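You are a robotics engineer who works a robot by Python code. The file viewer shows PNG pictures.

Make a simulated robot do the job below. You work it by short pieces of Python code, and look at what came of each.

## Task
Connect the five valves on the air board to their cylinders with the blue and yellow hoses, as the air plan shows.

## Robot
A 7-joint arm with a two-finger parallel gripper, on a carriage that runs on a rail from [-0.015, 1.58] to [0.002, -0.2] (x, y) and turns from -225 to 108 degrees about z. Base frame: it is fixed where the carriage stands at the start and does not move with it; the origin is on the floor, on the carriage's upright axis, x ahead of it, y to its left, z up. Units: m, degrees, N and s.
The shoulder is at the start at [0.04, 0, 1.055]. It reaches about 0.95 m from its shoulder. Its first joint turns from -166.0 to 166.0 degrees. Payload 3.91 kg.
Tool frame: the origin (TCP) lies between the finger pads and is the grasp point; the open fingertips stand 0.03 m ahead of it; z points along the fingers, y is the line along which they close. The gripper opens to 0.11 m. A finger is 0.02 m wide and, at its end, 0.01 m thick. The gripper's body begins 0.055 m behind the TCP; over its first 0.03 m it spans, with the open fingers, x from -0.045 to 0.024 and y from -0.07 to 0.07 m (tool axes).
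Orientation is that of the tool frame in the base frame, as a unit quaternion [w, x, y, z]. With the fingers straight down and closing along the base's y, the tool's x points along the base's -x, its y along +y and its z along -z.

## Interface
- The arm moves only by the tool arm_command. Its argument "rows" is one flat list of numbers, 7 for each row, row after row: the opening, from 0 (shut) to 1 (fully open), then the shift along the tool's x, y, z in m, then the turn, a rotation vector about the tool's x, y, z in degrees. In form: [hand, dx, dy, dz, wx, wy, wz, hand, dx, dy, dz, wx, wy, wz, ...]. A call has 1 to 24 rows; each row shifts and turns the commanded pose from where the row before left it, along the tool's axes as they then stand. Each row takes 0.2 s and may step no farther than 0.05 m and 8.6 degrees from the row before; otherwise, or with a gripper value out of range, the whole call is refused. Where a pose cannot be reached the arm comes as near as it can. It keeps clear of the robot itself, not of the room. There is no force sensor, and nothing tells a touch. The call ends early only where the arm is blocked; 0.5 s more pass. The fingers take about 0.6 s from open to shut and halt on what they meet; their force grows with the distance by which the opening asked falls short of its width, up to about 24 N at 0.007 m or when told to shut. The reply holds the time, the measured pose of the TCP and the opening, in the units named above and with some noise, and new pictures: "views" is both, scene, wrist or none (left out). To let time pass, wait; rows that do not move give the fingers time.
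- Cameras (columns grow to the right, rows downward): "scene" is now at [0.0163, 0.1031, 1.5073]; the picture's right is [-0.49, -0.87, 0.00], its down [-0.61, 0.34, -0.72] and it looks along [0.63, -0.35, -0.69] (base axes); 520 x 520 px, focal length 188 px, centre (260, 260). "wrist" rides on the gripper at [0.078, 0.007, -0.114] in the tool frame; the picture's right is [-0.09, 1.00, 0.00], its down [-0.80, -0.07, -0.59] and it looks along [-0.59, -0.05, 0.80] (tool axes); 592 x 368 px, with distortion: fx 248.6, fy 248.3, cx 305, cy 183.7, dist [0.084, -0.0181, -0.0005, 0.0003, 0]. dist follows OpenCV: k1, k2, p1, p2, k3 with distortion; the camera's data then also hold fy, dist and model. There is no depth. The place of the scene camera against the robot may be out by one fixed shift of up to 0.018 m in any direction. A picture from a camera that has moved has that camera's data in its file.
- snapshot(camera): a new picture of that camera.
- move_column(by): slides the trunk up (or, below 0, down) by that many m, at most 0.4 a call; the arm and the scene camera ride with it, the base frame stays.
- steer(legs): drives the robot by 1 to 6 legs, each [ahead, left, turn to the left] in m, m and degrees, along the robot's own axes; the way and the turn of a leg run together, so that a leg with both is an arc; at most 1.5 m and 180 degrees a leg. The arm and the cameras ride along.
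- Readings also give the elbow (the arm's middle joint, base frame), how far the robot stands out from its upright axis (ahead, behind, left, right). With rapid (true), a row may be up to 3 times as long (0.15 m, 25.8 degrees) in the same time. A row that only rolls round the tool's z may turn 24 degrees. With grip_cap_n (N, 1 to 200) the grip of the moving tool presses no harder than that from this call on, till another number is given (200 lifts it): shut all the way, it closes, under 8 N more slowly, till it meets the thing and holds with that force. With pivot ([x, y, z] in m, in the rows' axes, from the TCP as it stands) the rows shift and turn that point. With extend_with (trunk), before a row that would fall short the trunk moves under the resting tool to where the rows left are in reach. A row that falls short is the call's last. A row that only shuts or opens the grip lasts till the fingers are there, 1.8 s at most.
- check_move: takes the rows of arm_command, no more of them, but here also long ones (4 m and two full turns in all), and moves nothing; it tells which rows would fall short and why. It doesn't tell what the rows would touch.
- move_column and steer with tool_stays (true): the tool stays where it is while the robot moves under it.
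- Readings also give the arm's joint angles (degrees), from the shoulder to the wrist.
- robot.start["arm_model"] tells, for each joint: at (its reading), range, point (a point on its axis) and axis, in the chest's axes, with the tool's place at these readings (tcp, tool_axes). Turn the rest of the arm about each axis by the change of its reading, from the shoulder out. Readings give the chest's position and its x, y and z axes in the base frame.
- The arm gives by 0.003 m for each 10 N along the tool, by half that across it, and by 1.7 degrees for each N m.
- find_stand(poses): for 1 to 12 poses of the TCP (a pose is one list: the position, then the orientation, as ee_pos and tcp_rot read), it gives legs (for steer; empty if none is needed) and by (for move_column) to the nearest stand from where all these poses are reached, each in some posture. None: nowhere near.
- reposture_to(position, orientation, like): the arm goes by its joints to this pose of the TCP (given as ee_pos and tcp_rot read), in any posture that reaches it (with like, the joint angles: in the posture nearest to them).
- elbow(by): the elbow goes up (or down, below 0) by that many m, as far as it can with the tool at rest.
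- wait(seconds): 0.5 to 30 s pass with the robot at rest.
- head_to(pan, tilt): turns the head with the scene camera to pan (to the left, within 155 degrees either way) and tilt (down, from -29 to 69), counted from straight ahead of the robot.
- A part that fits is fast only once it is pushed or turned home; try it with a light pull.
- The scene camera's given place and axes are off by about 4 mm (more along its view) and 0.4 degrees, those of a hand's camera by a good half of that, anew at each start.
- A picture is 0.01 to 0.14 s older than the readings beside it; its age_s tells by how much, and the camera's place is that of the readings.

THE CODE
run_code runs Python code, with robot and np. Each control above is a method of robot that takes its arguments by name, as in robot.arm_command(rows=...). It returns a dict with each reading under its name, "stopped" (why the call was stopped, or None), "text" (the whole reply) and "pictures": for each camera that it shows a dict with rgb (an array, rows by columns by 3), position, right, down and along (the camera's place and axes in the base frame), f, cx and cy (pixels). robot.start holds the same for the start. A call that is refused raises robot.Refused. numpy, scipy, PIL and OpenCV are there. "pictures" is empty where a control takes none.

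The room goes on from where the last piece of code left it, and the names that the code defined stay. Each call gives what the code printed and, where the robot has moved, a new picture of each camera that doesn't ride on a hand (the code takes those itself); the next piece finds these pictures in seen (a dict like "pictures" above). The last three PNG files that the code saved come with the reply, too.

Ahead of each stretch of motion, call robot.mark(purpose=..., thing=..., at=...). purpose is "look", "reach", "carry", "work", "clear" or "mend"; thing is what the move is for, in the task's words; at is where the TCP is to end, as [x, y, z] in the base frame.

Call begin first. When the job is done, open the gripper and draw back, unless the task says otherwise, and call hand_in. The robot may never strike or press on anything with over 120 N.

Request:
begin()

```text
The code runs in /workdir/runs/start0.
time_s: 0.0
ee_pos: [0.2903, -0.3197, 1.1742]
tcp_rot: [0.001, -0.001, 1.0, -0.001]
width: 0.11
joint angles: [4.8, 2.3, -48.6, 103.1, 1.8, 75.4, -53.8]
elbow: [0.0764, -0.0325, 1.433]
trunk travel left (down, up): [-0.5, 0.09]
robot x, y, heading: [0.0021, 0.0002, -0.2]
stands out: [0.344, 0.209, 1.791, 0.411]
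chest position: [0.0005, -0.0002, 1.0543]
chest axes: [[1.0, 0.0, 0.0], [0.0, 1.0, 0.0], [0.0, 0.0, 1.0]]
head pan, tilt: [-29.2, 43.9]
at 0 s; pictures: scene
```

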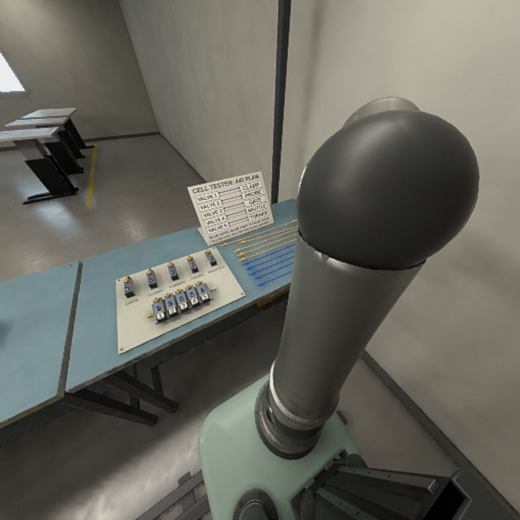

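```python
import numpy as np, cv2, json
from PIL import Image
print({k:v for k,v in robot.start.items() if k not in('pictures','text')})
p=robot.start['pictures']
for k in p: print(k,{a:b for a,b in p[k].items() if a!='rgb'})
r=robot.snapshot(camera='wrist')
print(r['text'])
w=r['pictures']['wrist']
print({a:b for a,b in w.items() if a!='rgb'})
Image.fromarray(w['rgb']).save('w0.png')
s=p['scene']['rgb']
Image.fromarray(s[150:370,100:320]).resize((1100,1100),Image.BICUBIC).save('s0.png')
print(dir(robot))
```

```text
{'stopped': None, 'time_s': 0.0, 'ee_pos': [0.2903, -0.3197, 1.1742], 'tcp_rot': [0.001, -0.001, 1.0, -0.001], 'width': 0.11, 'joint angles': [4.8, 2.3, -48.6, 103.1, 1.8, 75.4, -53.8], 'elbow': [0.0764, -0.0325, 1.433], 'trunk travel left (down, up)': [-0.5, 0.09], 'robot x, y, heading': [0.0021, 0.0002, -0.2], 'stands out': [0.344, 0.209, 1.791, 0.411], 'chest position': [0.0005, -0.0002, 1.0543], 'chest axes': [[1.0, 0.0, 0.0], [0.0, 1.0, 0.0], [0.0, 0.0, 1.0]], 'head pan, tilt': [-29.2, 43.9], 'arm_model': {'at': [4.77, 2.27, -48.61, 103.14, 1.76, 75.36, -53.79], 'range': [[-164.0, 164.0], [-84.0, 118.0], [-147.0, 147.0], [2.0, 147.0], [-164.0, 164.0], [-115.0, 115.0], [-172.0, 172.0]], 'point': [[0.04, 0.0, -0.16], [0.04, 0.0, 0.0], [0.0445, -0.0004, 0.1139], [0.0775, -0.0316, 0.3787], [0.1499, -0.1285, 0.3862], [0.2898, -0.3197, 0.3243], [0.2898, -0.3197, 0.2543]], 'axis': [[0.0, 0.0, -1.0], [0.0831, 0.9965, 0.0], [0.0394, -0.0033, 0.9992], [0.802, 0.5966, -0.0297], [0.5715, -0.7808, -0.2526], [0.8069, 0.5906, 0.0], [0.0, -0.0001, -1.0]], 'slides': [False, False, False, False, False, False, False], 'tcp': [0.2898, -0.3197, 0.1193], 'tool_axes': [[-1.0, 0.0001, 0.0], [0.0001, 1.0, -0.0001], [0.0, -0.0001, -1.0]]}}
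scene {'position': array([0.0163, 0.1031, 1.5073]), 'right': array([-0.488 , -0.8728,  0.    ]), 'down': array([-0.6053,  0.3384, -0.7205]), 'along': array([ 0.6289, -0.3516, -0.6935]), 'f': 188.3, 'cx': 260.0, 'cy': 260.0, 'age_s': 0.035}
wrist {'position': array([ 0.2123, -0.3146,  1.2875]), 'right': array([8.780e-02, 9.961e-01, 4.000e-04]), 'down': array([ 0.8005, -0.0708,  0.5952]), 'along': array([ 0.593 , -0.0519, -0.8036]), 'f': 248.6, 'cx': 305.0, 'cy': 183.7, 'fy': 248.3, 'dist': array([ 0.084 , -0.0181, -0.0005,  0.0003,  0.    ]), 'model': 'radial', 'age_s': 0.037}
taken
{'position': array([ 0.2123, -0.3146,  1.2875]), 'right': array([8.780e-02, 9.961e-01, 4.000e-04]), 'down': array([ 0.8005, -0.0708,  0.5952]), 'along': array([ 0.593 , -0.0519, -0.8036]), 'f': 248.6, 'cx': 305.0, 'cy': 183.7, 'fy': 248.3, 'dist': array([ 0.084 , -0.0181, -0.0005,  0.0003,  0.    ]), 'model': 'radial', 'age_s': 0.037}
['Refused', '__class__', '__delattr__', '__dict__', '__dir__', '__doc__', '__eq__', '__firstlineno__', '__format__', '__ge__', '__getattr__', '__getattribute__', '__getstate__', '__gt__', '__hash__', '__init__', '__init_subclass__', '__le__', '__lt__', '__module__', '__ne__', '__new__', '__reduce__', '__reduce_ex__', '__repr__', '__setattr__', '__sizeof__', '__static_attributes__', '__str__', '__subclasshook__', '__weakref__', '_answer', '_n', 'start']
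at 0 s; pictures: w0.png, s0.png
```

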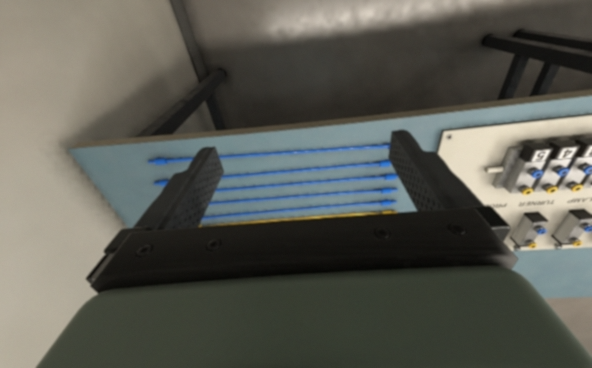

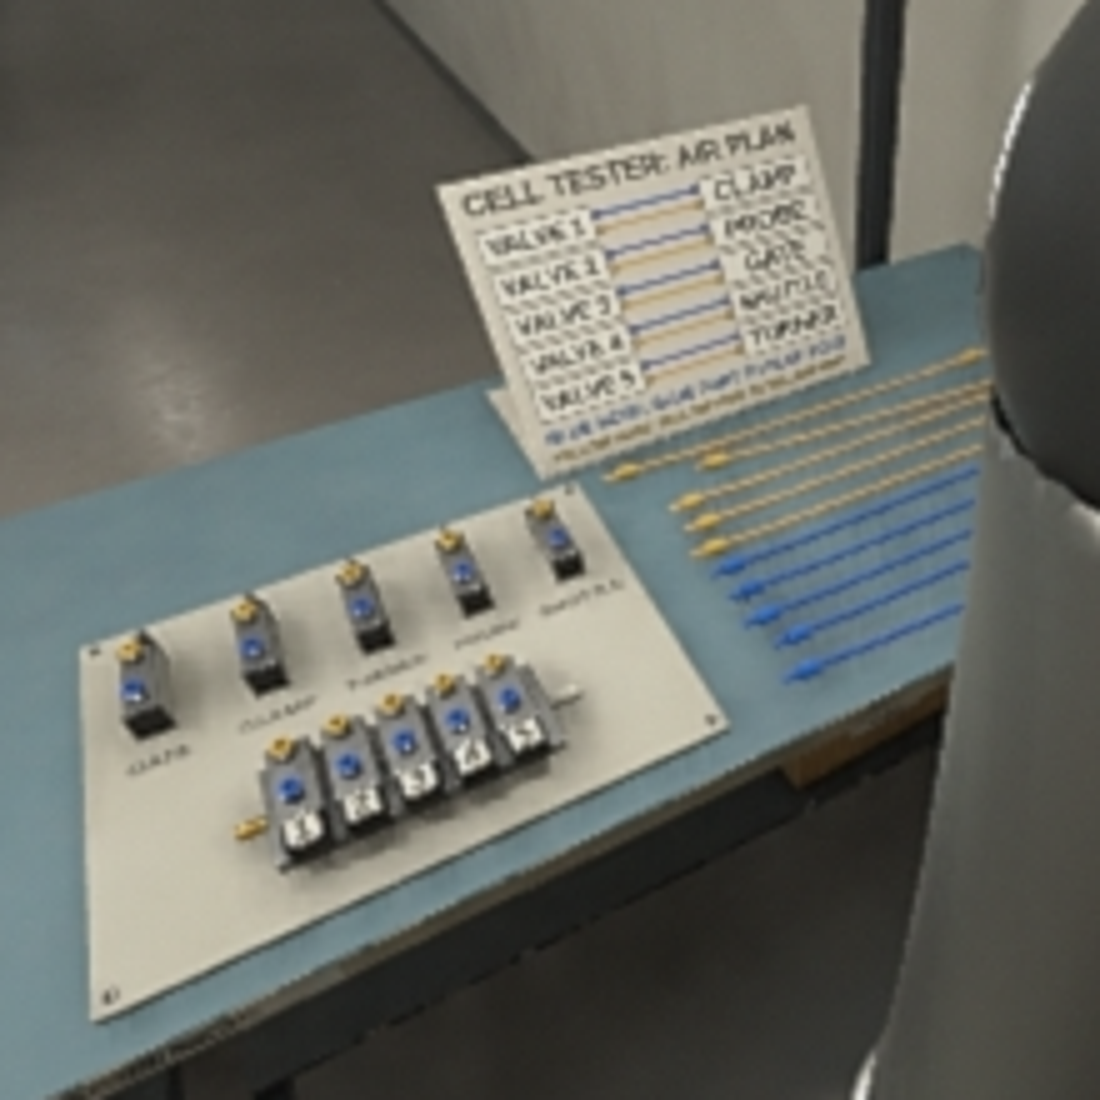

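```python
from scipy.spatial.transform import Rotation as Rot
def avg(cam,n=6):
    ims=[];P=[]
    for i in range(n):
        c=robot.snapshot(camera=cam)['pictures'][cam]; ims.append(c['rgb'].astype(float)); P.append(c)
    c=dict(c); c['rgb']=np.clip(np.mean(ims,0),0,255).astype(np.uint8)
    for k in('position','right','down','along'): c[k]=np.mean([q[k] for q in P],0)
    return c
def Kd(c):
    K=np.array([[c['f'],0,c['cx']],[0,c.get('fy',c['f']),c['cy']],[0,0,1.]]); d=np.array(c.get('dist',np.zeros(5)),float); return K,d
def Rc(c):
    M=np.array([c['right'],c['down'],c['along']]).T
    u,s,vt=np.linalg.svd(M); return u@vt
def ray(c,u,v):
    K,d=Kd(c); x=cv2.undistortPointsIter(np.array([[[u,v]]],float),K,d,None,None,(3,50,1e-9))[0,0]
    r=Rc(c)@np.array([x[0],x[1],1]); return np.array(c['position']),r/np.linalg.norm(r)
def onz(c,u,v,z):
    o,r=ray(c,u,v); return o+r*(z-o[2])/r[2]
def proj(c,P):
    P=np.atleast_2d(P).astype(float); K,d=Kd(c); X=(P-c['position'])@Rc(c)
    return cv2.projectPoints(X,np.zeros(3),np.zeros(3),K,d)[0][:,0]
def tri(obs):
    A=np.zeros((3,3));b=np.zeros(3);rs=[]
    for c,u,v in obs:
        o,r=ray(c,u,v);M=np.eye(3)-np.outer(r,r);A+=M;b+=M@o;rs.append((o,M))
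    p=np.linalg.solve(A,b); return p,[round(float(np.linalg.norm(M@(p-o))),4) for o,M in rs]
def crop(c,x0,y0,x1,y1,s,name,grid=None,pts=None):
    im=c['rgb'] if isinstance(c,dict) else c
    a=cv2.resize(im[y0:y1,x0:x1],None,fx=s,fy=s,interpolation=cv2.INTER_CUBIC).copy()
    if grid:
        for x in range((x0//grid+1)*grid,x1,grid):
            X=int((x-x0+.5)*s); cv2.line(a,(X,0),(X,8),(255,0,0),1); cv2.putText(a,str(x),(X-12,20),0,.4,(255,0,0),1)
        for y in range((y0//grid+1)*grid,y1,grid):
            Y=int((y-y0+.5)*s); cv2.line(a,(0,Y),(8,Y),(255,0,0),1); cv2.putText(a,str(y),(10,Y+4),0,.4,(255,0,0),1)
    if pts is not None:
        for q in pts:
            if np.all(np.abs(q)<1e4): cv2.drawMarker(a,(int(round((q[0]-x0+.5)*s-.5)),int(round((q[1]-y0+.5)*s-.5))),(255,0,0),cv2.MARKER_CROSS,7,1)
    Image.fromarray(a).save(name)
np.set_printoptions(precision=4,suppress=True,linewidth=160)
S0=avg('scene',8);W0=avg('wrist',8)
crop(S0,180,165,290,255,10,'a.png',10)
crop(S0,110,235,260,360,8,'b.png',10)
crop(W0,380,110,592,270,6,'c.png',10)
print(tri([(S0,245.7,295.5),(W0,441,130)]))
```

```text
(array([ 0.4474, -0.0745,  0.8434]), [0.0089, 0.0089])
at 0 s; pictures: a.png, b.png, c.png
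```

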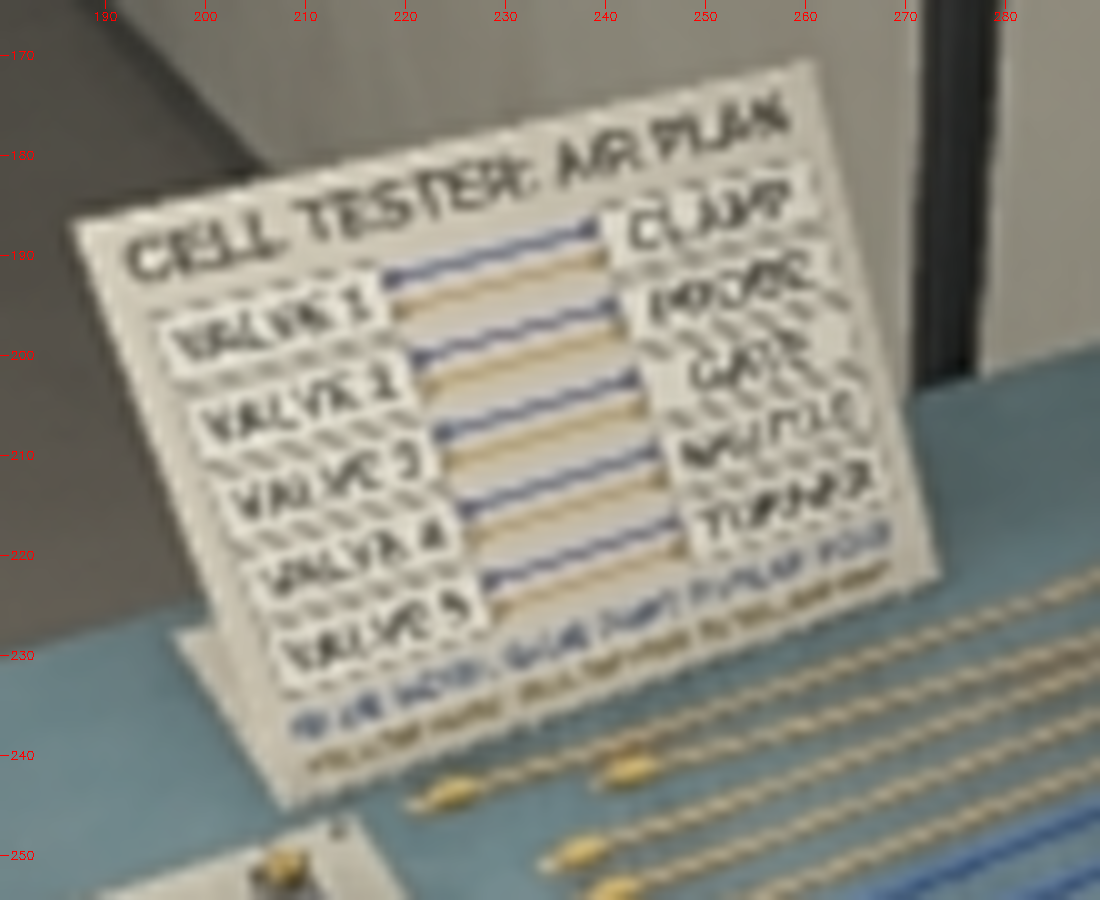

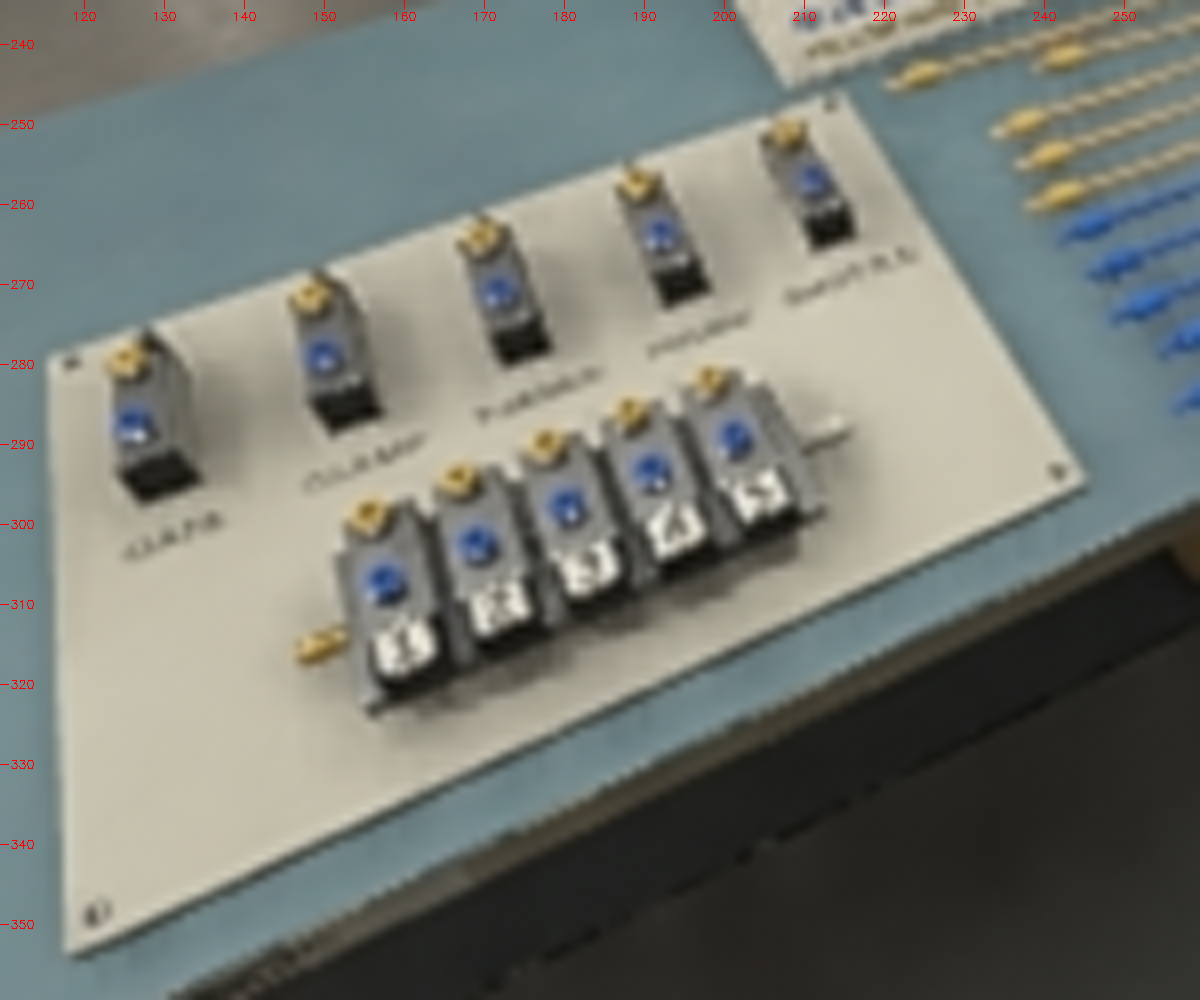

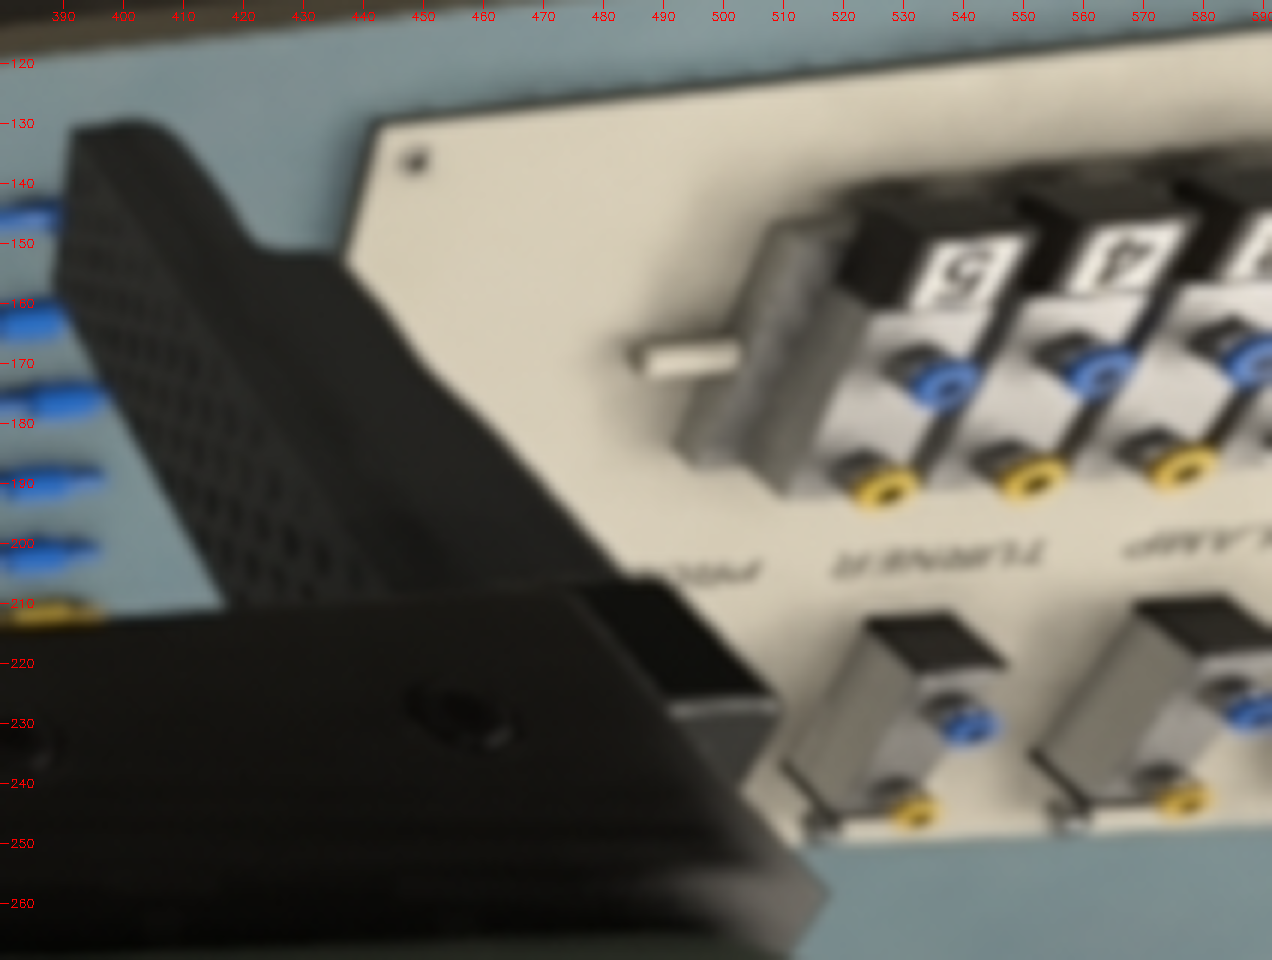

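```python
prs={'screw':((241.8,293.3),(448.5,136.3)),
'v5b':((201.3,289.5),(537,173.7)),'v4b':((191,293.8),(563,171.7)),
'v5y':((198.2,282),(527,191.3)),'v4y':((188.2,286.2),(551.5,189.3)),'v3y':((177.7,290.1),(577,187.4)),
'Tb':((171.8,271.3),(541,230.7)),'Ty':((169.5,264),(531.7,244.8)),'Cy':((148.2,271.6),(576.5,242.8))}
for k,(a,b) in prs.items():
    print(k,tri([(S0,*a),(W0,*b)]))
crop(W0,130,120,420,240,4,'a.png',10)
crop(S0,205,205,310,310,10,'b.png',10)
for z in(0.82,0.84):
  print([onz(S0,*q,z) for q in [(118,353.5),(115.5,279),(214.5,245.7),(245.5,295)]])
```

```text
screw (array([ 0.4581, -0.0624,  0.8528]), [0.0098, 0.0098])
v5b (array([0.5241, 0.0828, 0.8984]), [0.0079, 0.0079])
v4b (array([0.5234, 0.124 , 0.8983]), [0.0078, 0.0078])
v5y (array([0.5657, 0.083 , 0.8992]), [0.009, 0.009])
v4y (array([0.5647, 0.1243, 0.8986]), [0.0088, 0.0088])
v3y (array([0.5637, 0.1653, 0.8997]), [0.0094, 0.0094])
Tb (array([0.6929, 0.1679, 0.8884]), [0.0088, 0.0088])
Ty (array([0.7413, 0.1682, 0.8898]), [0.0103, 0.0103])
Cy (array([0.7395, 0.2588, 0.8891]), [0.0097, 0.0097])
[array([0.4716, 0.4134, 0.82  ]), array([0.8616, 0.4192, 0.82  ]), array([ 0.8693, -0.0759,  0.82  ]), array([ 0.4765, -0.0809,  0.82  ])]
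[array([0.4583, 0.4044, 0.84  ]), array([0.837, 0.41 , 0.84 ]), array([ 0.8445, -0.0707,  0.84  ]), array([ 0.4631, -0.0755,  0.84  ])]
at 0 s; pictures: a.png, b.png
```

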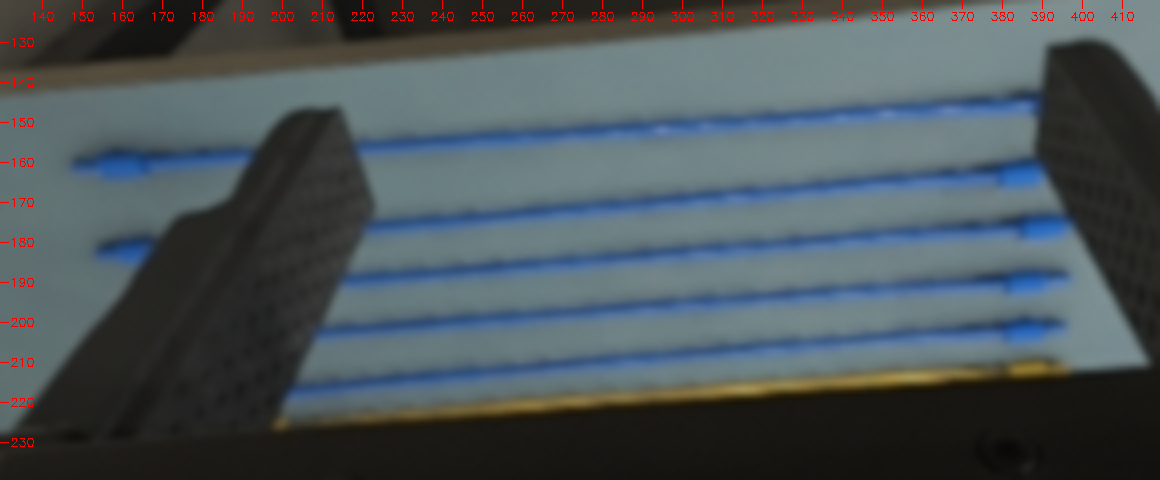

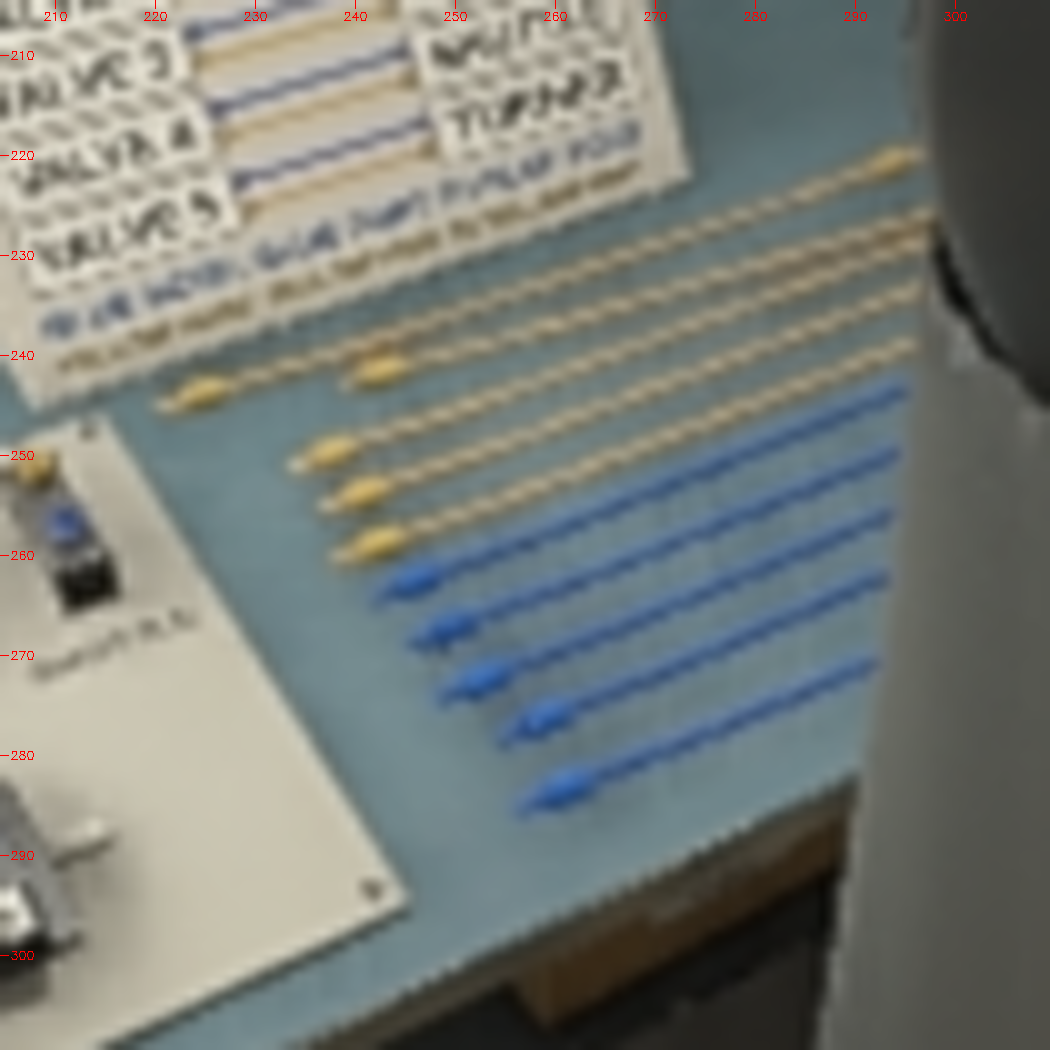

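```python
from scipy.optimize import least_squares
def shifted(c,s):
    c=dict(c); c['position']=np.array(c['position'])+s; return c
prs.update({'b3':((252.3,272.5),(390,176.3)),'b4':((249,267.5),(386,190.2)),'b5':((246,262.8),(385.5,202.2)),'b2':((258.5,276.5),(385,163.3))})
def f(s):
    out=[]
    for k,(a,b) in prs.items():
        S=shifted(S0,s);p,_=tri([(S,*a),(W0,*b)]); out+=list(proj(S,p)[0]-a)+list(proj(W0,p)[0]-b)
    return np.r_[out,s/0.012*0.4]
so=least_squares(f,np.zeros(3)); print(so.x,np.std(so.fun)); SOFF=so.x
S=shifted(S0,SOFF)
for k,(a,b) in prs.items(): print(k,tri([(S,*a),(W0,*b)]))
zt=0.845
for k,q in dict(B1=(260.8,283.5),B2=(258.5,276.5),B3=(252.3,272.5),B4=(249,267.5),B5=(246,262.8),Y1=(242.2,258.8),Y2=(241,253.8),Y3=(237.5,249.6),Y4=(242.2,241.6),Y5=(224.5,244),Y5far=(293.5,220.8),Y5tip=(220.3,245.3),card1=(208,245),card2=(273.5,222.3),edge1=(214,309),edge2=(290,282),far1=(130,246),far2=(290,198.5)).items(): print(k,onz(S,*q,zt))
for q in [(147.5,160.5),(154,161),(166.5,160.5),(153,182.3),(396.5,189.3),(391,189.6),(380.5,190.5),(68,148)]: print(q,onz(W0,*q,zt))
```

```text
[-0.013  -0.0001 -0.0129] 0.21787372224866774
screw (array([ 0.453 , -0.0614,  0.8439]), [0.001, 0.001])
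v5b (array([0.5178, 0.0832, 0.8916]), [0.0012, 0.0012])
v4b (array([0.5171, 0.1243, 0.8917]), [0.0013, 0.0013])
v5y (array([0.5594, 0.0832, 0.8926]), [0.0002, 0.0002])
v4y (array([0.5583, 0.1245, 0.8921]), [0.0003, 0.0003])
v3y (array([0.5573, 0.1654, 0.8931]), [0.0002, 0.0002])
Tb (array([0.6861, 0.1674, 0.8823]), [0.0003, 0.0003])
Ty (array([0.7343, 0.1676, 0.8837]), [0.0012, 0.0012])
Cy (array([0.7328, 0.2583, 0.8829]), [0.0006, 0.0006])
b3 (array([ 0.5415, -0.1569,  0.8378]), [0.0008, 0.0008])
b4 (array([ 0.583, -0.16 ,  0.833]), [0.0002, 0.0002])
b5 (array([ 0.6145, -0.1594,  0.8385]), [0.0, 0.0])
b2 (array([ 0.5068, -0.1708,  0.8367]), [0.0003, 0.0003])
B1 [ 0.4603 -0.1566  0.845 ]
B2 [ 0.5009 -0.1674  0.845 ]
B3 [ 0.5365 -0.1541  0.845 ]
B4 [ 0.5728 -0.1553  0.845 ]
B5 [ 0.6084 -0.1568  0.845 ]
Y1 [ 0.6433 -0.1528  0.845 ]
Y2 [ 0.6802 -0.1634  0.845 ]
Y3 [ 0.7192 -0.1613  0.845 ]
Y4 [ 0.7685 -0.212   0.845 ]
Y5 [ 0.7966 -0.1187  0.845 ]
Y5far [ 0.8016 -0.5869  0.845 ]
Y5tip [ 0.7972 -0.0948  0.845 ]
card1 [ 0.8322 -0.0375  0.845 ]
card2 [ 0.8488 -0.4669  0.845 ]
edge1 [0.4387 0.0659 0.845 ]
edge2 [ 0.4045 -0.2738  0.845 ]
far1 [1.0291 0.3322 0.845 ]
far2 [ 1.0647 -0.7492  0.845 ]
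(147.5, 160.5) [ 0.4529 -0.6544  0.845 ]
(154, 161) [ 0.455  -0.6424  0.845 ]
(166.5, 160.5) [ 0.4558 -0.6177  0.845 ]
(153, 182.3) [ 0.5064 -0.6681  0.845 ]
(396.5, 189.3) [ 0.5723 -0.1415  0.845 ]
(391, 189.6) [ 0.5721 -0.1534  0.845 ]
(380.5, 190.5) [ 0.5727 -0.1761  0.845 ]
(68, 148) [ 0.415  -0.7853  0.845 ]
at 0 s; pictures: none, as the robot has not moved
```

```python
cs=[robot.snapshot(camera='wrist') for i in range(6)]
print(cs[0].keys())
for c in cs: q=c['pictures']['wrist']; print(q['position'],q['along'],q['right'])
AM=robot.start['arm_model']
def fk(q,chest):
    # returns tcp,R, joint points
    R=np.eye(3);t=np.zeros(3);pts=[]
    for i in range(7):
        a=np.array(AM['axis'][i]);a=a/np.linalg.norm(a);p=np.array(AM['point'][i])
        pts.append(R@p+t)
        Ri=Rot.from_rotvec(a*np.radians(q[i]-AM['at'][i])).as_matrix()
        t=R@(p-Ri@p)+t;R=R@Ri
    return R@np.array(AM['tcp'])+t+chest,R@np.array(AM['tool_axes']).T,np.array(pts)+chest
def q2R(q): return Rot.from_quat([q[1],q[2],q[3],q[0]]).as_matrix()
def R2q(R):
    q=Rot.from_matrix(R).as_quat(); return [float(q[3]),float(q[0]),float(q[1]),float(q[2])]
def unit(v): v=np.array(v,float); return v/np.linalg.norm(v)
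def Rplug(d,y,th):
    # tool frame for a plug pointing along d, closing axis y, tool z at th deg from d, camera on the tip side
    d=unit(d);y=unit(np.array(y,float)-d*np.dot(y,d));n=np.cross(y,d);th=np.radians(th)
    z=np.cos(th)*d-np.sin(th)*n;x=np.cross(y,z);return np.array([x,y,z]).T
def Rpick(az,th,pitch=0):
    a=np.radians(az);p=np.radians(pitch);d=np.array([np.cos(a)*np.cos(p),np.sin(a)*np.cos(p),-np.sin(p)]);return Rplug(d,[np.sin(a),-np.cos(a),0],th)
def Rins(az,th):
    # az: horizontal heading of the fingers
    a=np.radians(az);return Rplug([0,0,-1],[-np.sin(a),np.cos(a),0],th)
print(Rpick(90,45),Rins(0,45),Rins(-90,45))
c=W0;Rt=q2R(robot.start['tcp_rot'])
print(Rt.T@(c['position']-np.array(robot.start['ee_pos'])),Rt.T@Rc(c))
```

```text
dict_keys(['stopped', 'text', 'taken', 'pictures'])
[ 0.2123 -0.3146  1.2875] [ 0.593  -0.0519 -0.8036] [0.0878 0.9961 0.0004]
[ 0.2123 -0.3146  1.2875] [ 0.593  -0.0519 -0.8036] [0.0878 0.9961 0.0004]
[ 0.2123 -0.3146  1.2875] [ 0.593  -0.0519 -0.8036] [0.0878 0.9961 0.0004]
[ 0.2123 -0.3146  1.2875] [ 0.593  -0.0519 -0.8036] [0.0878 0.9961 0.0004]
[ 0.2123 -0.3146  1.2875] [ 0.593  -0.0519 -0.8036] [0.0878 0.9961 0.0004]
[ 0.2123 -0.3146  1.2875] [ 0.593  -0.0519 -0.8036] [0.0878 0.9961 0.0004]
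[[ 0.      1.      0.    ]
 [ 0.7071 -0.      0.7071]
 [ 0.7071  0.     -0.7071]] [[-0.7071 -0.      0.7071]
 [ 0.      1.      0.    ]
 [-0.7071  0.     -0.7071]] [[-0.      1.      0.    ]
 [ 0.7071  0.     -0.7071]
 [-0.7071  0.     -0.7071]]
[ 0.0778  0.005  -0.1135] [[-0.0898 -0.8015 -0.5912]
 [ 0.996  -0.0736 -0.0515]
 [-0.0022 -0.5935  0.8049]]
at 0 s; pictures: none, as the robot has not moved
```

```python
from scipy.spatial.transform import Slerp
ST={'p':np.array([0.2903,-0.3198,1.1738]),'R':np.diag([-1.,1,-1]),'g':1.0,'last':robot.start}
def mkrows(wps,vmax=0.045,wmax=8.0,ease=True,p0=None,R0=None,g0=None,blend=0.35):
    """wps: list of (p,R,g[,vmax]); a rounded path through them"""
    P=[ST['p'] if p0 is None else p0];Rs=[ST['R'] if R0 is None else R0];G=[ST['g'] if g0 is None else g0];T=[0]
    for w in wps:
        p=np.array(w[0],float);R=Rs[-1] if w[1] is None else w[1];g=G[-1] if w[2] is None else w[2];v=w[3] if len(w)>3 else vmax
        ang=np.degrees(Rot.from_matrix(Rs[-1].T@R).magnitude())
        T.append(T[-1]+max(np.linalg.norm(p-P[-1])/v,ang/wmax,0.3));P.append(p);Rs.append(R);G.append(g)
    T=np.array(T);P=np.array(P);sl=Slerp(T,Rot.from_matrix(Rs))
    n=int(np.ceil(T[-1]+(1 if ease and T[-1]>1.5 else 0)-1e-6))
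    sp=np.ones(n)
    if ease and n>=3: sp[0]=0.55;sp[-1]=0.45
    ts=np.cumsum(sp)/sp.sum()*T[-1]; ts[-1]=T[-1]
    pp=np.array([[np.interp(t,T,P[:,i]) for i in range(3)] for t in ts]);RR=sl(np.clip(ts,0,T[-1])).as_matrix();gg=np.interp(ts,T,G)
    rows=[];p=P[0];R=Rs[0]
    for a,b,g in zip(pp,RR,gg):
        rows.append([float(np.clip(g,0,1))]+list(R.T@(a-p))+list(np.degrees(Rot.from_matrix(R.T@b).as_rotvec())));p=a;R=b
    return rows,pp,RR
def flat(rows): return [float(x) for r in rows for x in r]
def rep(r):
    R=q2R(r['tcp_rot']);e=np.array(r['ee_pos'])-ST['p'];ea=np.degrees(Rot.from_matrix(R@ST['R'].T).as_rotvec())
    print('t',r['time_s'],'pos',r['ee_pos'],'err mm',np.round(e*1000,1),'deg',np.round(ea,2),'w',r['width'],'q',r['joint angles'],'stop',r['stopped'])
def go(wps,views='none',**kw):
    ex={k:kw.pop(k) for k in('grip_cap_n','extend_with') if k in kw}
    rows,pp,RR=mkrows(wps,**kw)
    k=int(np.ceil(len(rows)/24));m=int(np.ceil(len(rows)/k))
    for i in range(0,len(rows),m):
        ch=rows[i:i+m];j=i+len(ch)-1
        r=robot.arm_command(rows=flat(ch),**ex);ST.update(p=pp[j],R=RR[j],g=ch[-1][0],last=r)
        if r['stopped']:
            print('STOPPED',r['text']);rep(r);ST.update(p=np.array(r['ee_pos']),R=q2R(r['tcp_rot']));raise RuntimeError('stopped')
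    rep(r);return r
def chk(wps,**kw):
    rows,pp,RR=mkrows(wps,**kw)
    if len(rows)>24: rows,pp,RR=mkrows(wps,vmax=0.1,wmax=20)
    r=robot.check_move(rows=flat(rows));print(len(rows),r['text']);return r
def grip(g,**ex):
    r=robot.arm_command(rows=[g,0,0,0,0,0,0],**ex);ST.update(g=g,last=r);rep(r);return r
def pose(p,R): return [float(x) for x in p]+R2q(R)
chk([([0.6,-0.12,1.05],Rpick(90,45),0.3),([0.655,-0.15,0.86],None,None)])
for p,R in [([0.655,-0.15,0.86],Rpick(90,45)),([0.73,-0.16,0.86],Rpick(90,45)),([0.78,-0.21,0.86],Rpick(90,45)),([0.81,-0.12,0.86],Rpick(90,45)),([0.734,0.0,0.92],Rins(-90,45)),([0.734,0.0,1.0],Rins(-90,45)),([0.734,0.36,0.92],Rins(-90,45)),([0.52,0.1,0.92],Rins(0,45)),([0.734,0.0,0.92],Rins(90,45))]:
    print(p,robot.find_stand(poses=[pose(p,R)])['text'])
```

```text
18 every row is in reach
[0.655, -0.15, 0.86] legs: [[0.0019, -0.2041, 0.0]]
by: 0.0
[0.73, -0.16, 0.86] legs: [[0.0019, -0.2041, 0.0]]
by: 0.0
[0.78, -0.21, 0.86] legs: None
by: None
[0.81, -0.12, 0.86] legs: None
by: None
[0.734, 0.0, 0.92] legs: [[-0.0006, 0.0679, 0.0]]
by: 0.0
[0.734, 0.0, 1.0] legs: [[-0.0006, 0.0679, 0.0]]
by: 0.0
[0.734, 0.36, 0.92] legs: [[-0.0042, 0.45, 0.0]]
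by: 0.0
[0.52, 0.1, 0.92] legs: []
by: 0.0
[0.734, 0.0, 0.92] legs: [[0.0006, -0.0658, 0.0]]
by: 0.0
at 0 s; pictures: scene
```

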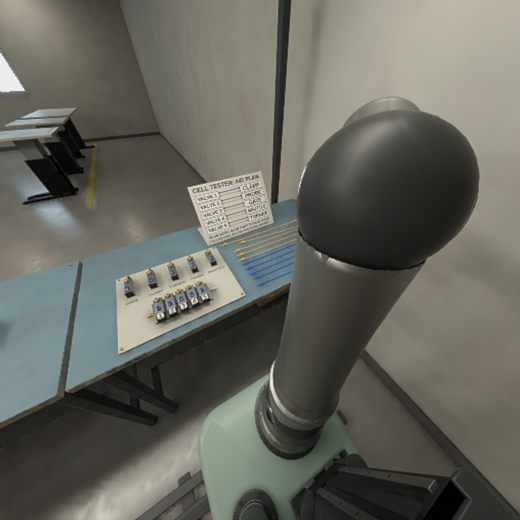

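```python
V={}
def shot(name,cam='wrist',n=4):
    c=avg(cam,n);c['q']=ST['last'];c['cmd']=(ST['p'].copy(),ST['R'].copy());c['cam']=cam;V[name]=c;return c
def show(c,name='a.png',s=2,pts=None):
    h,w=c['rgb'].shape[:2];crop(c,0,0,w,h,s,name,50,pts)
robot.mark(purpose='reach',thing='yellow hose, first end',at=[0.655,-0.15,0.86])
r=go([([0.59,-0.11,1.03],Rpick(90,42),0.3)])
c=shot('w1');show(c,'a.png');s=shot('s1','scene');show(s,'b.png')
Rt=q2R(r['tcp_rot']);print(Rt.T@(c['position']-np.array(r['ee_pos'])),ST['R'].T@(c['position']-ST['p']),ST['R'].T@Rc(c))
```

```text
t 3.3 pos [0.5892, -0.1115, 1.0301] err mm [-0.8 -1.5  0.1] deg [-0.02  0.07  0.03] w 0.033 q [3.1, 46.7, -37.4, 78.9, 61.9, 100.4, 40.8] stop None
[ 0.0764  0.0067 -0.1148] [ 0.0755  0.0061 -0.1159] [[-0.089  -0.8012 -0.5917]
 [ 0.996  -0.0714 -0.0532]
 [ 0.0004 -0.5941  0.8044]]
at 3 s; pictures: scene, a.png, b.png
```

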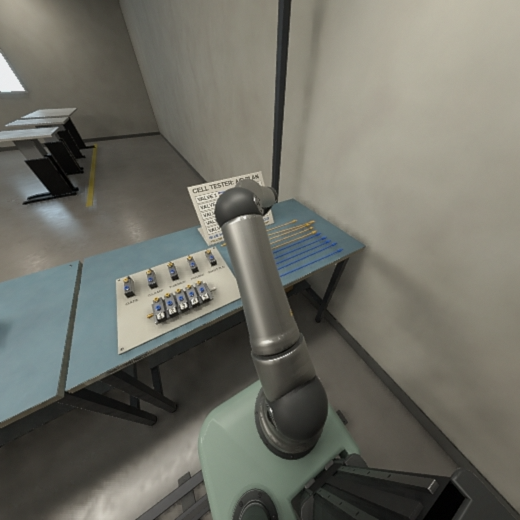

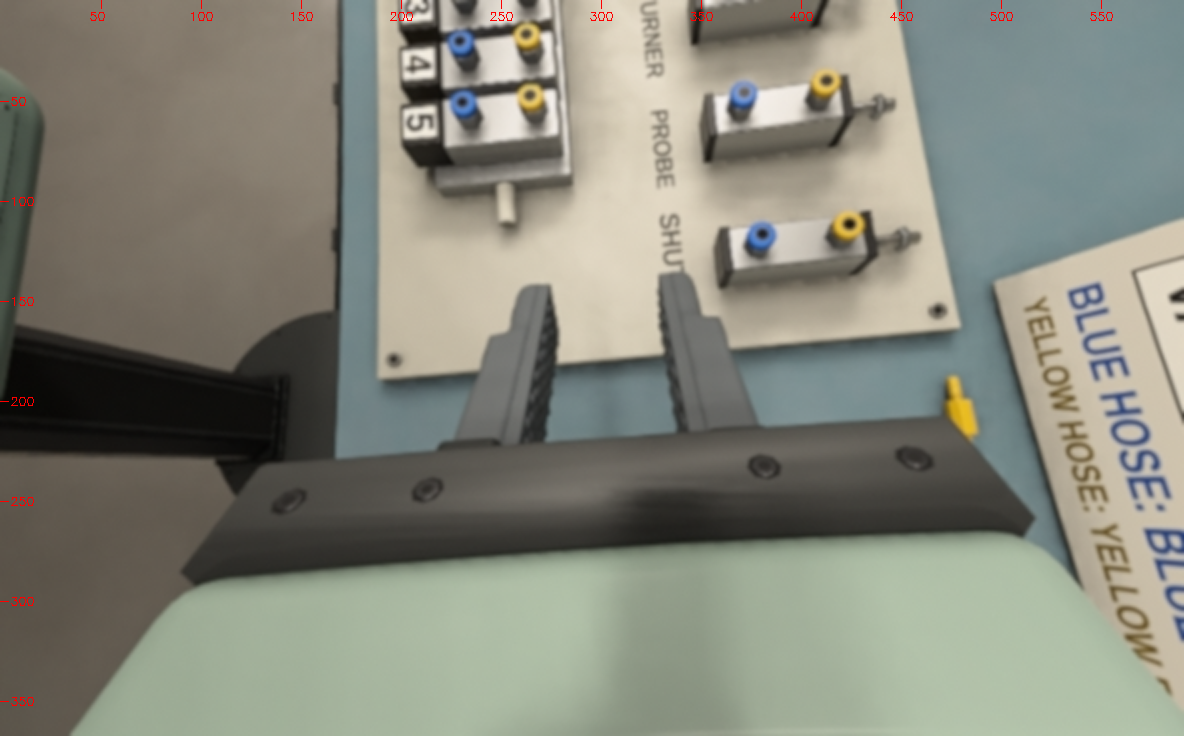

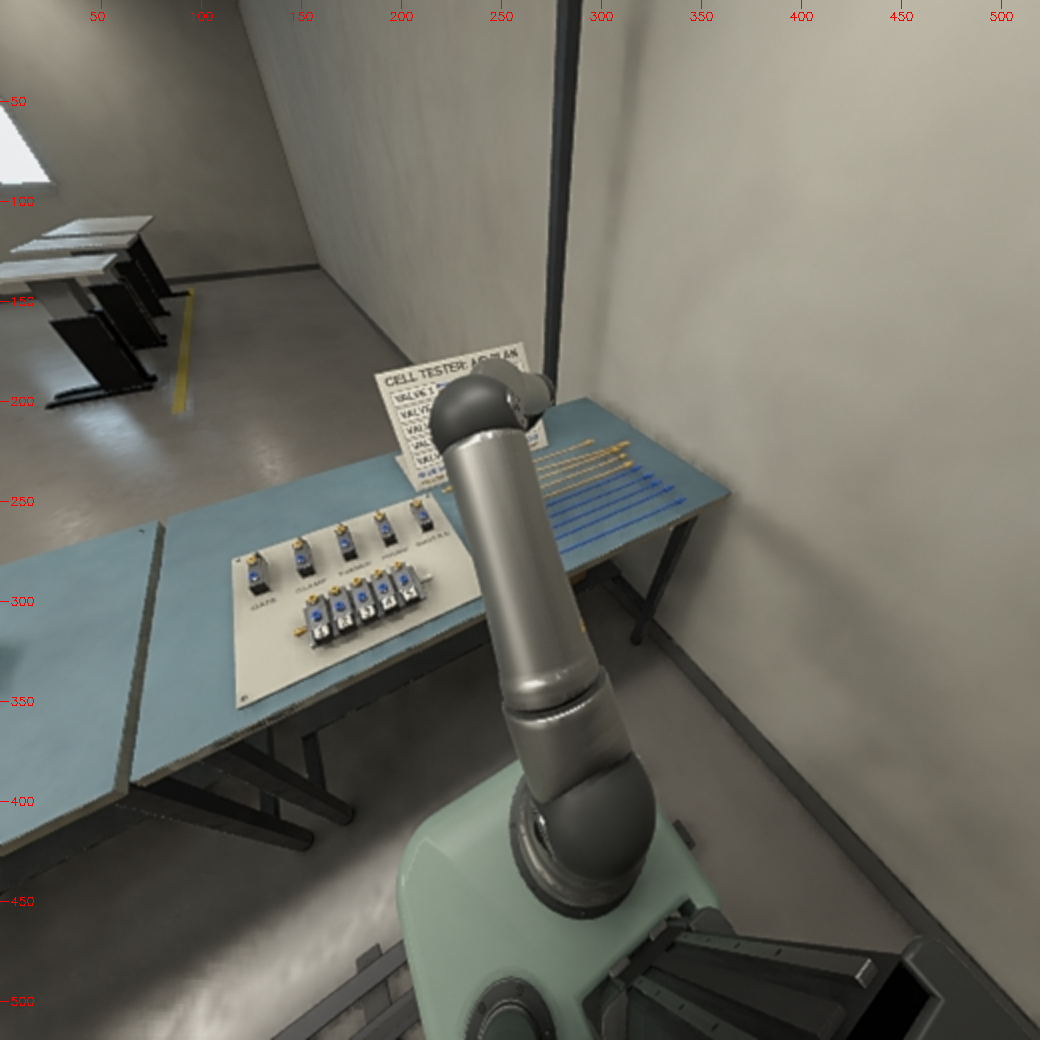

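```python
c=V['w1'];crop(c,185,0,285,125,8,'a.png',10);crop(c,345,25,495,225,6,'b.png',10)
print(tri([(c,196.3,179.3),(W0,448.5,136.3)]),tri([(c,188.3,189.3),(W0,442,130)]))
print(tri([(c,231,51),(W0,537,173.7)]),tri([(c,264.5,47.7),(W0,527,191.3)]))
S=shifted(S0,SOFF)
print(tri([(c,479.5,205),(S,224.5,244)]),tri([(c,468,155),(S,213.3,247.5)]))
```

```text
(array([ 0.4428, -0.0692,  0.8606]), [0.002, 0.002]) (array([ 0.431 , -0.0809,  0.8563]), [0.0024, 0.0024])
(array([0.5061, 0.0684, 0.9094]), [0.0016, 0.0016]) (array([0.5454, 0.0684, 0.9097]), [0.0017, 0.0017])
(array([ 0.783 , -0.1184,  0.8531]), [0.0039, 0.0039]) (array([ 0.7834, -0.0564,  0.8524]), [0.0048, 0.0048])
at 3 s; pictures: a.png, b.png
```

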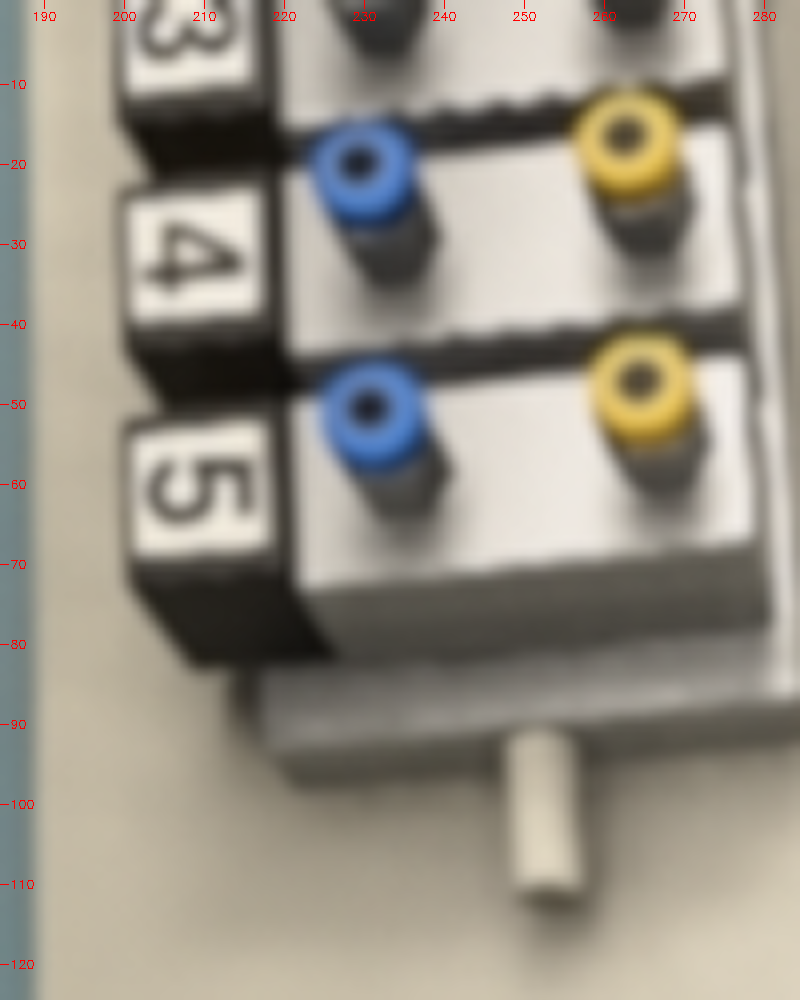

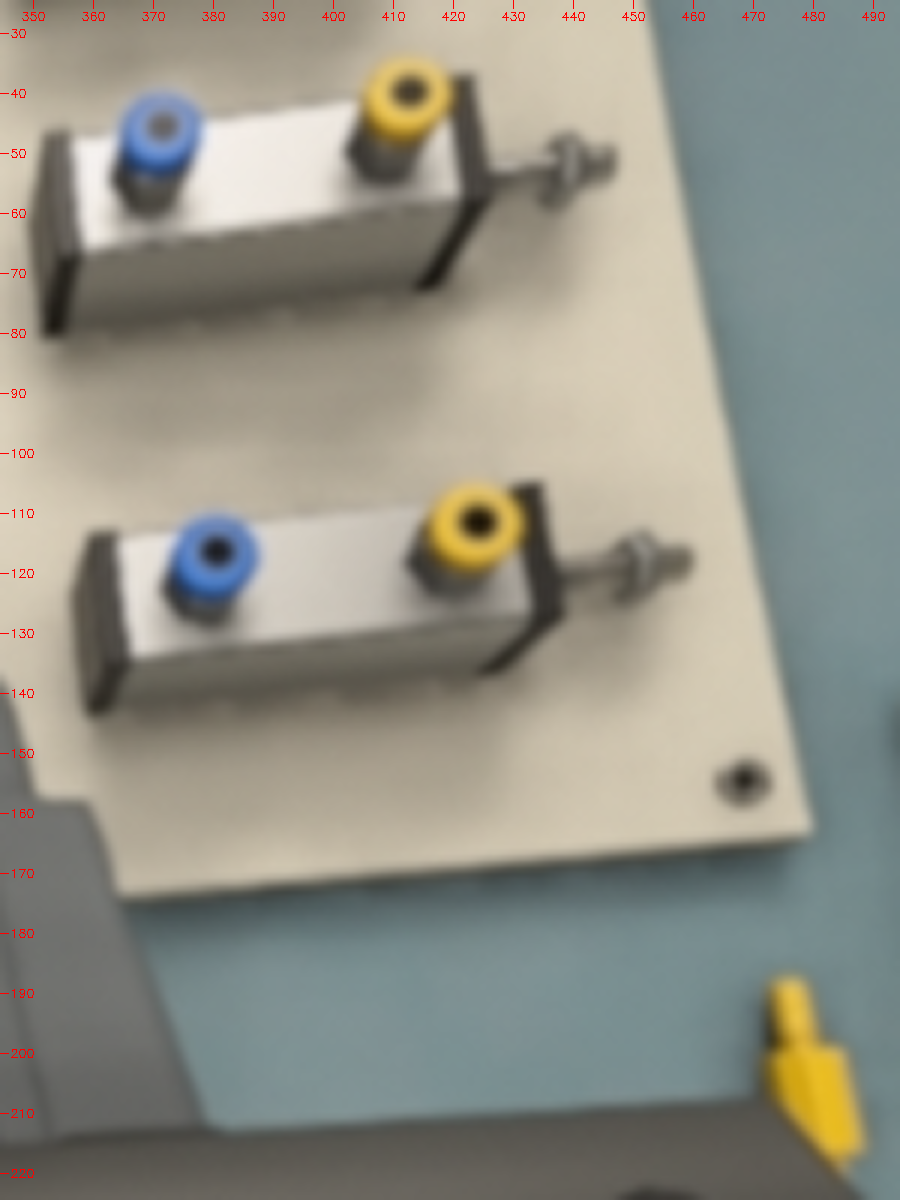

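```python
r=go([([0.635,-0.195,0.945],Rpick(90,45),0.27)])
c=shot('w2');show(c,'a.png')
Rt=q2R(r['tcp_rot']);print(Rt.T@(c['position']-np.array(r['ee_pos'])),ST['R'].T@(c['position']-ST['p']),ST['R'].T@Rc(c))
crop(c,240,80,380,220,7,'b.png',10)
```

```text
t 4.6 pos [0.6312, -0.1967, 0.9444] err mm [-3.8 -1.7 -0.6] deg [0.08 0.24 0.27] w 0.03 q [14.1, 63.7, -35.5, 57.6, 64.2, 102.1, 41.0] stop None
[ 0.0776  0.0066 -0.1134] [ 0.0758  0.0035 -0.1143] [[-0.0879 -0.8037 -0.5885]
 [ 0.9961 -0.0681 -0.0558]
 [ 0.0048 -0.5911  0.8066]]
at 5 s; pictures: scene, a.png, b.png
```

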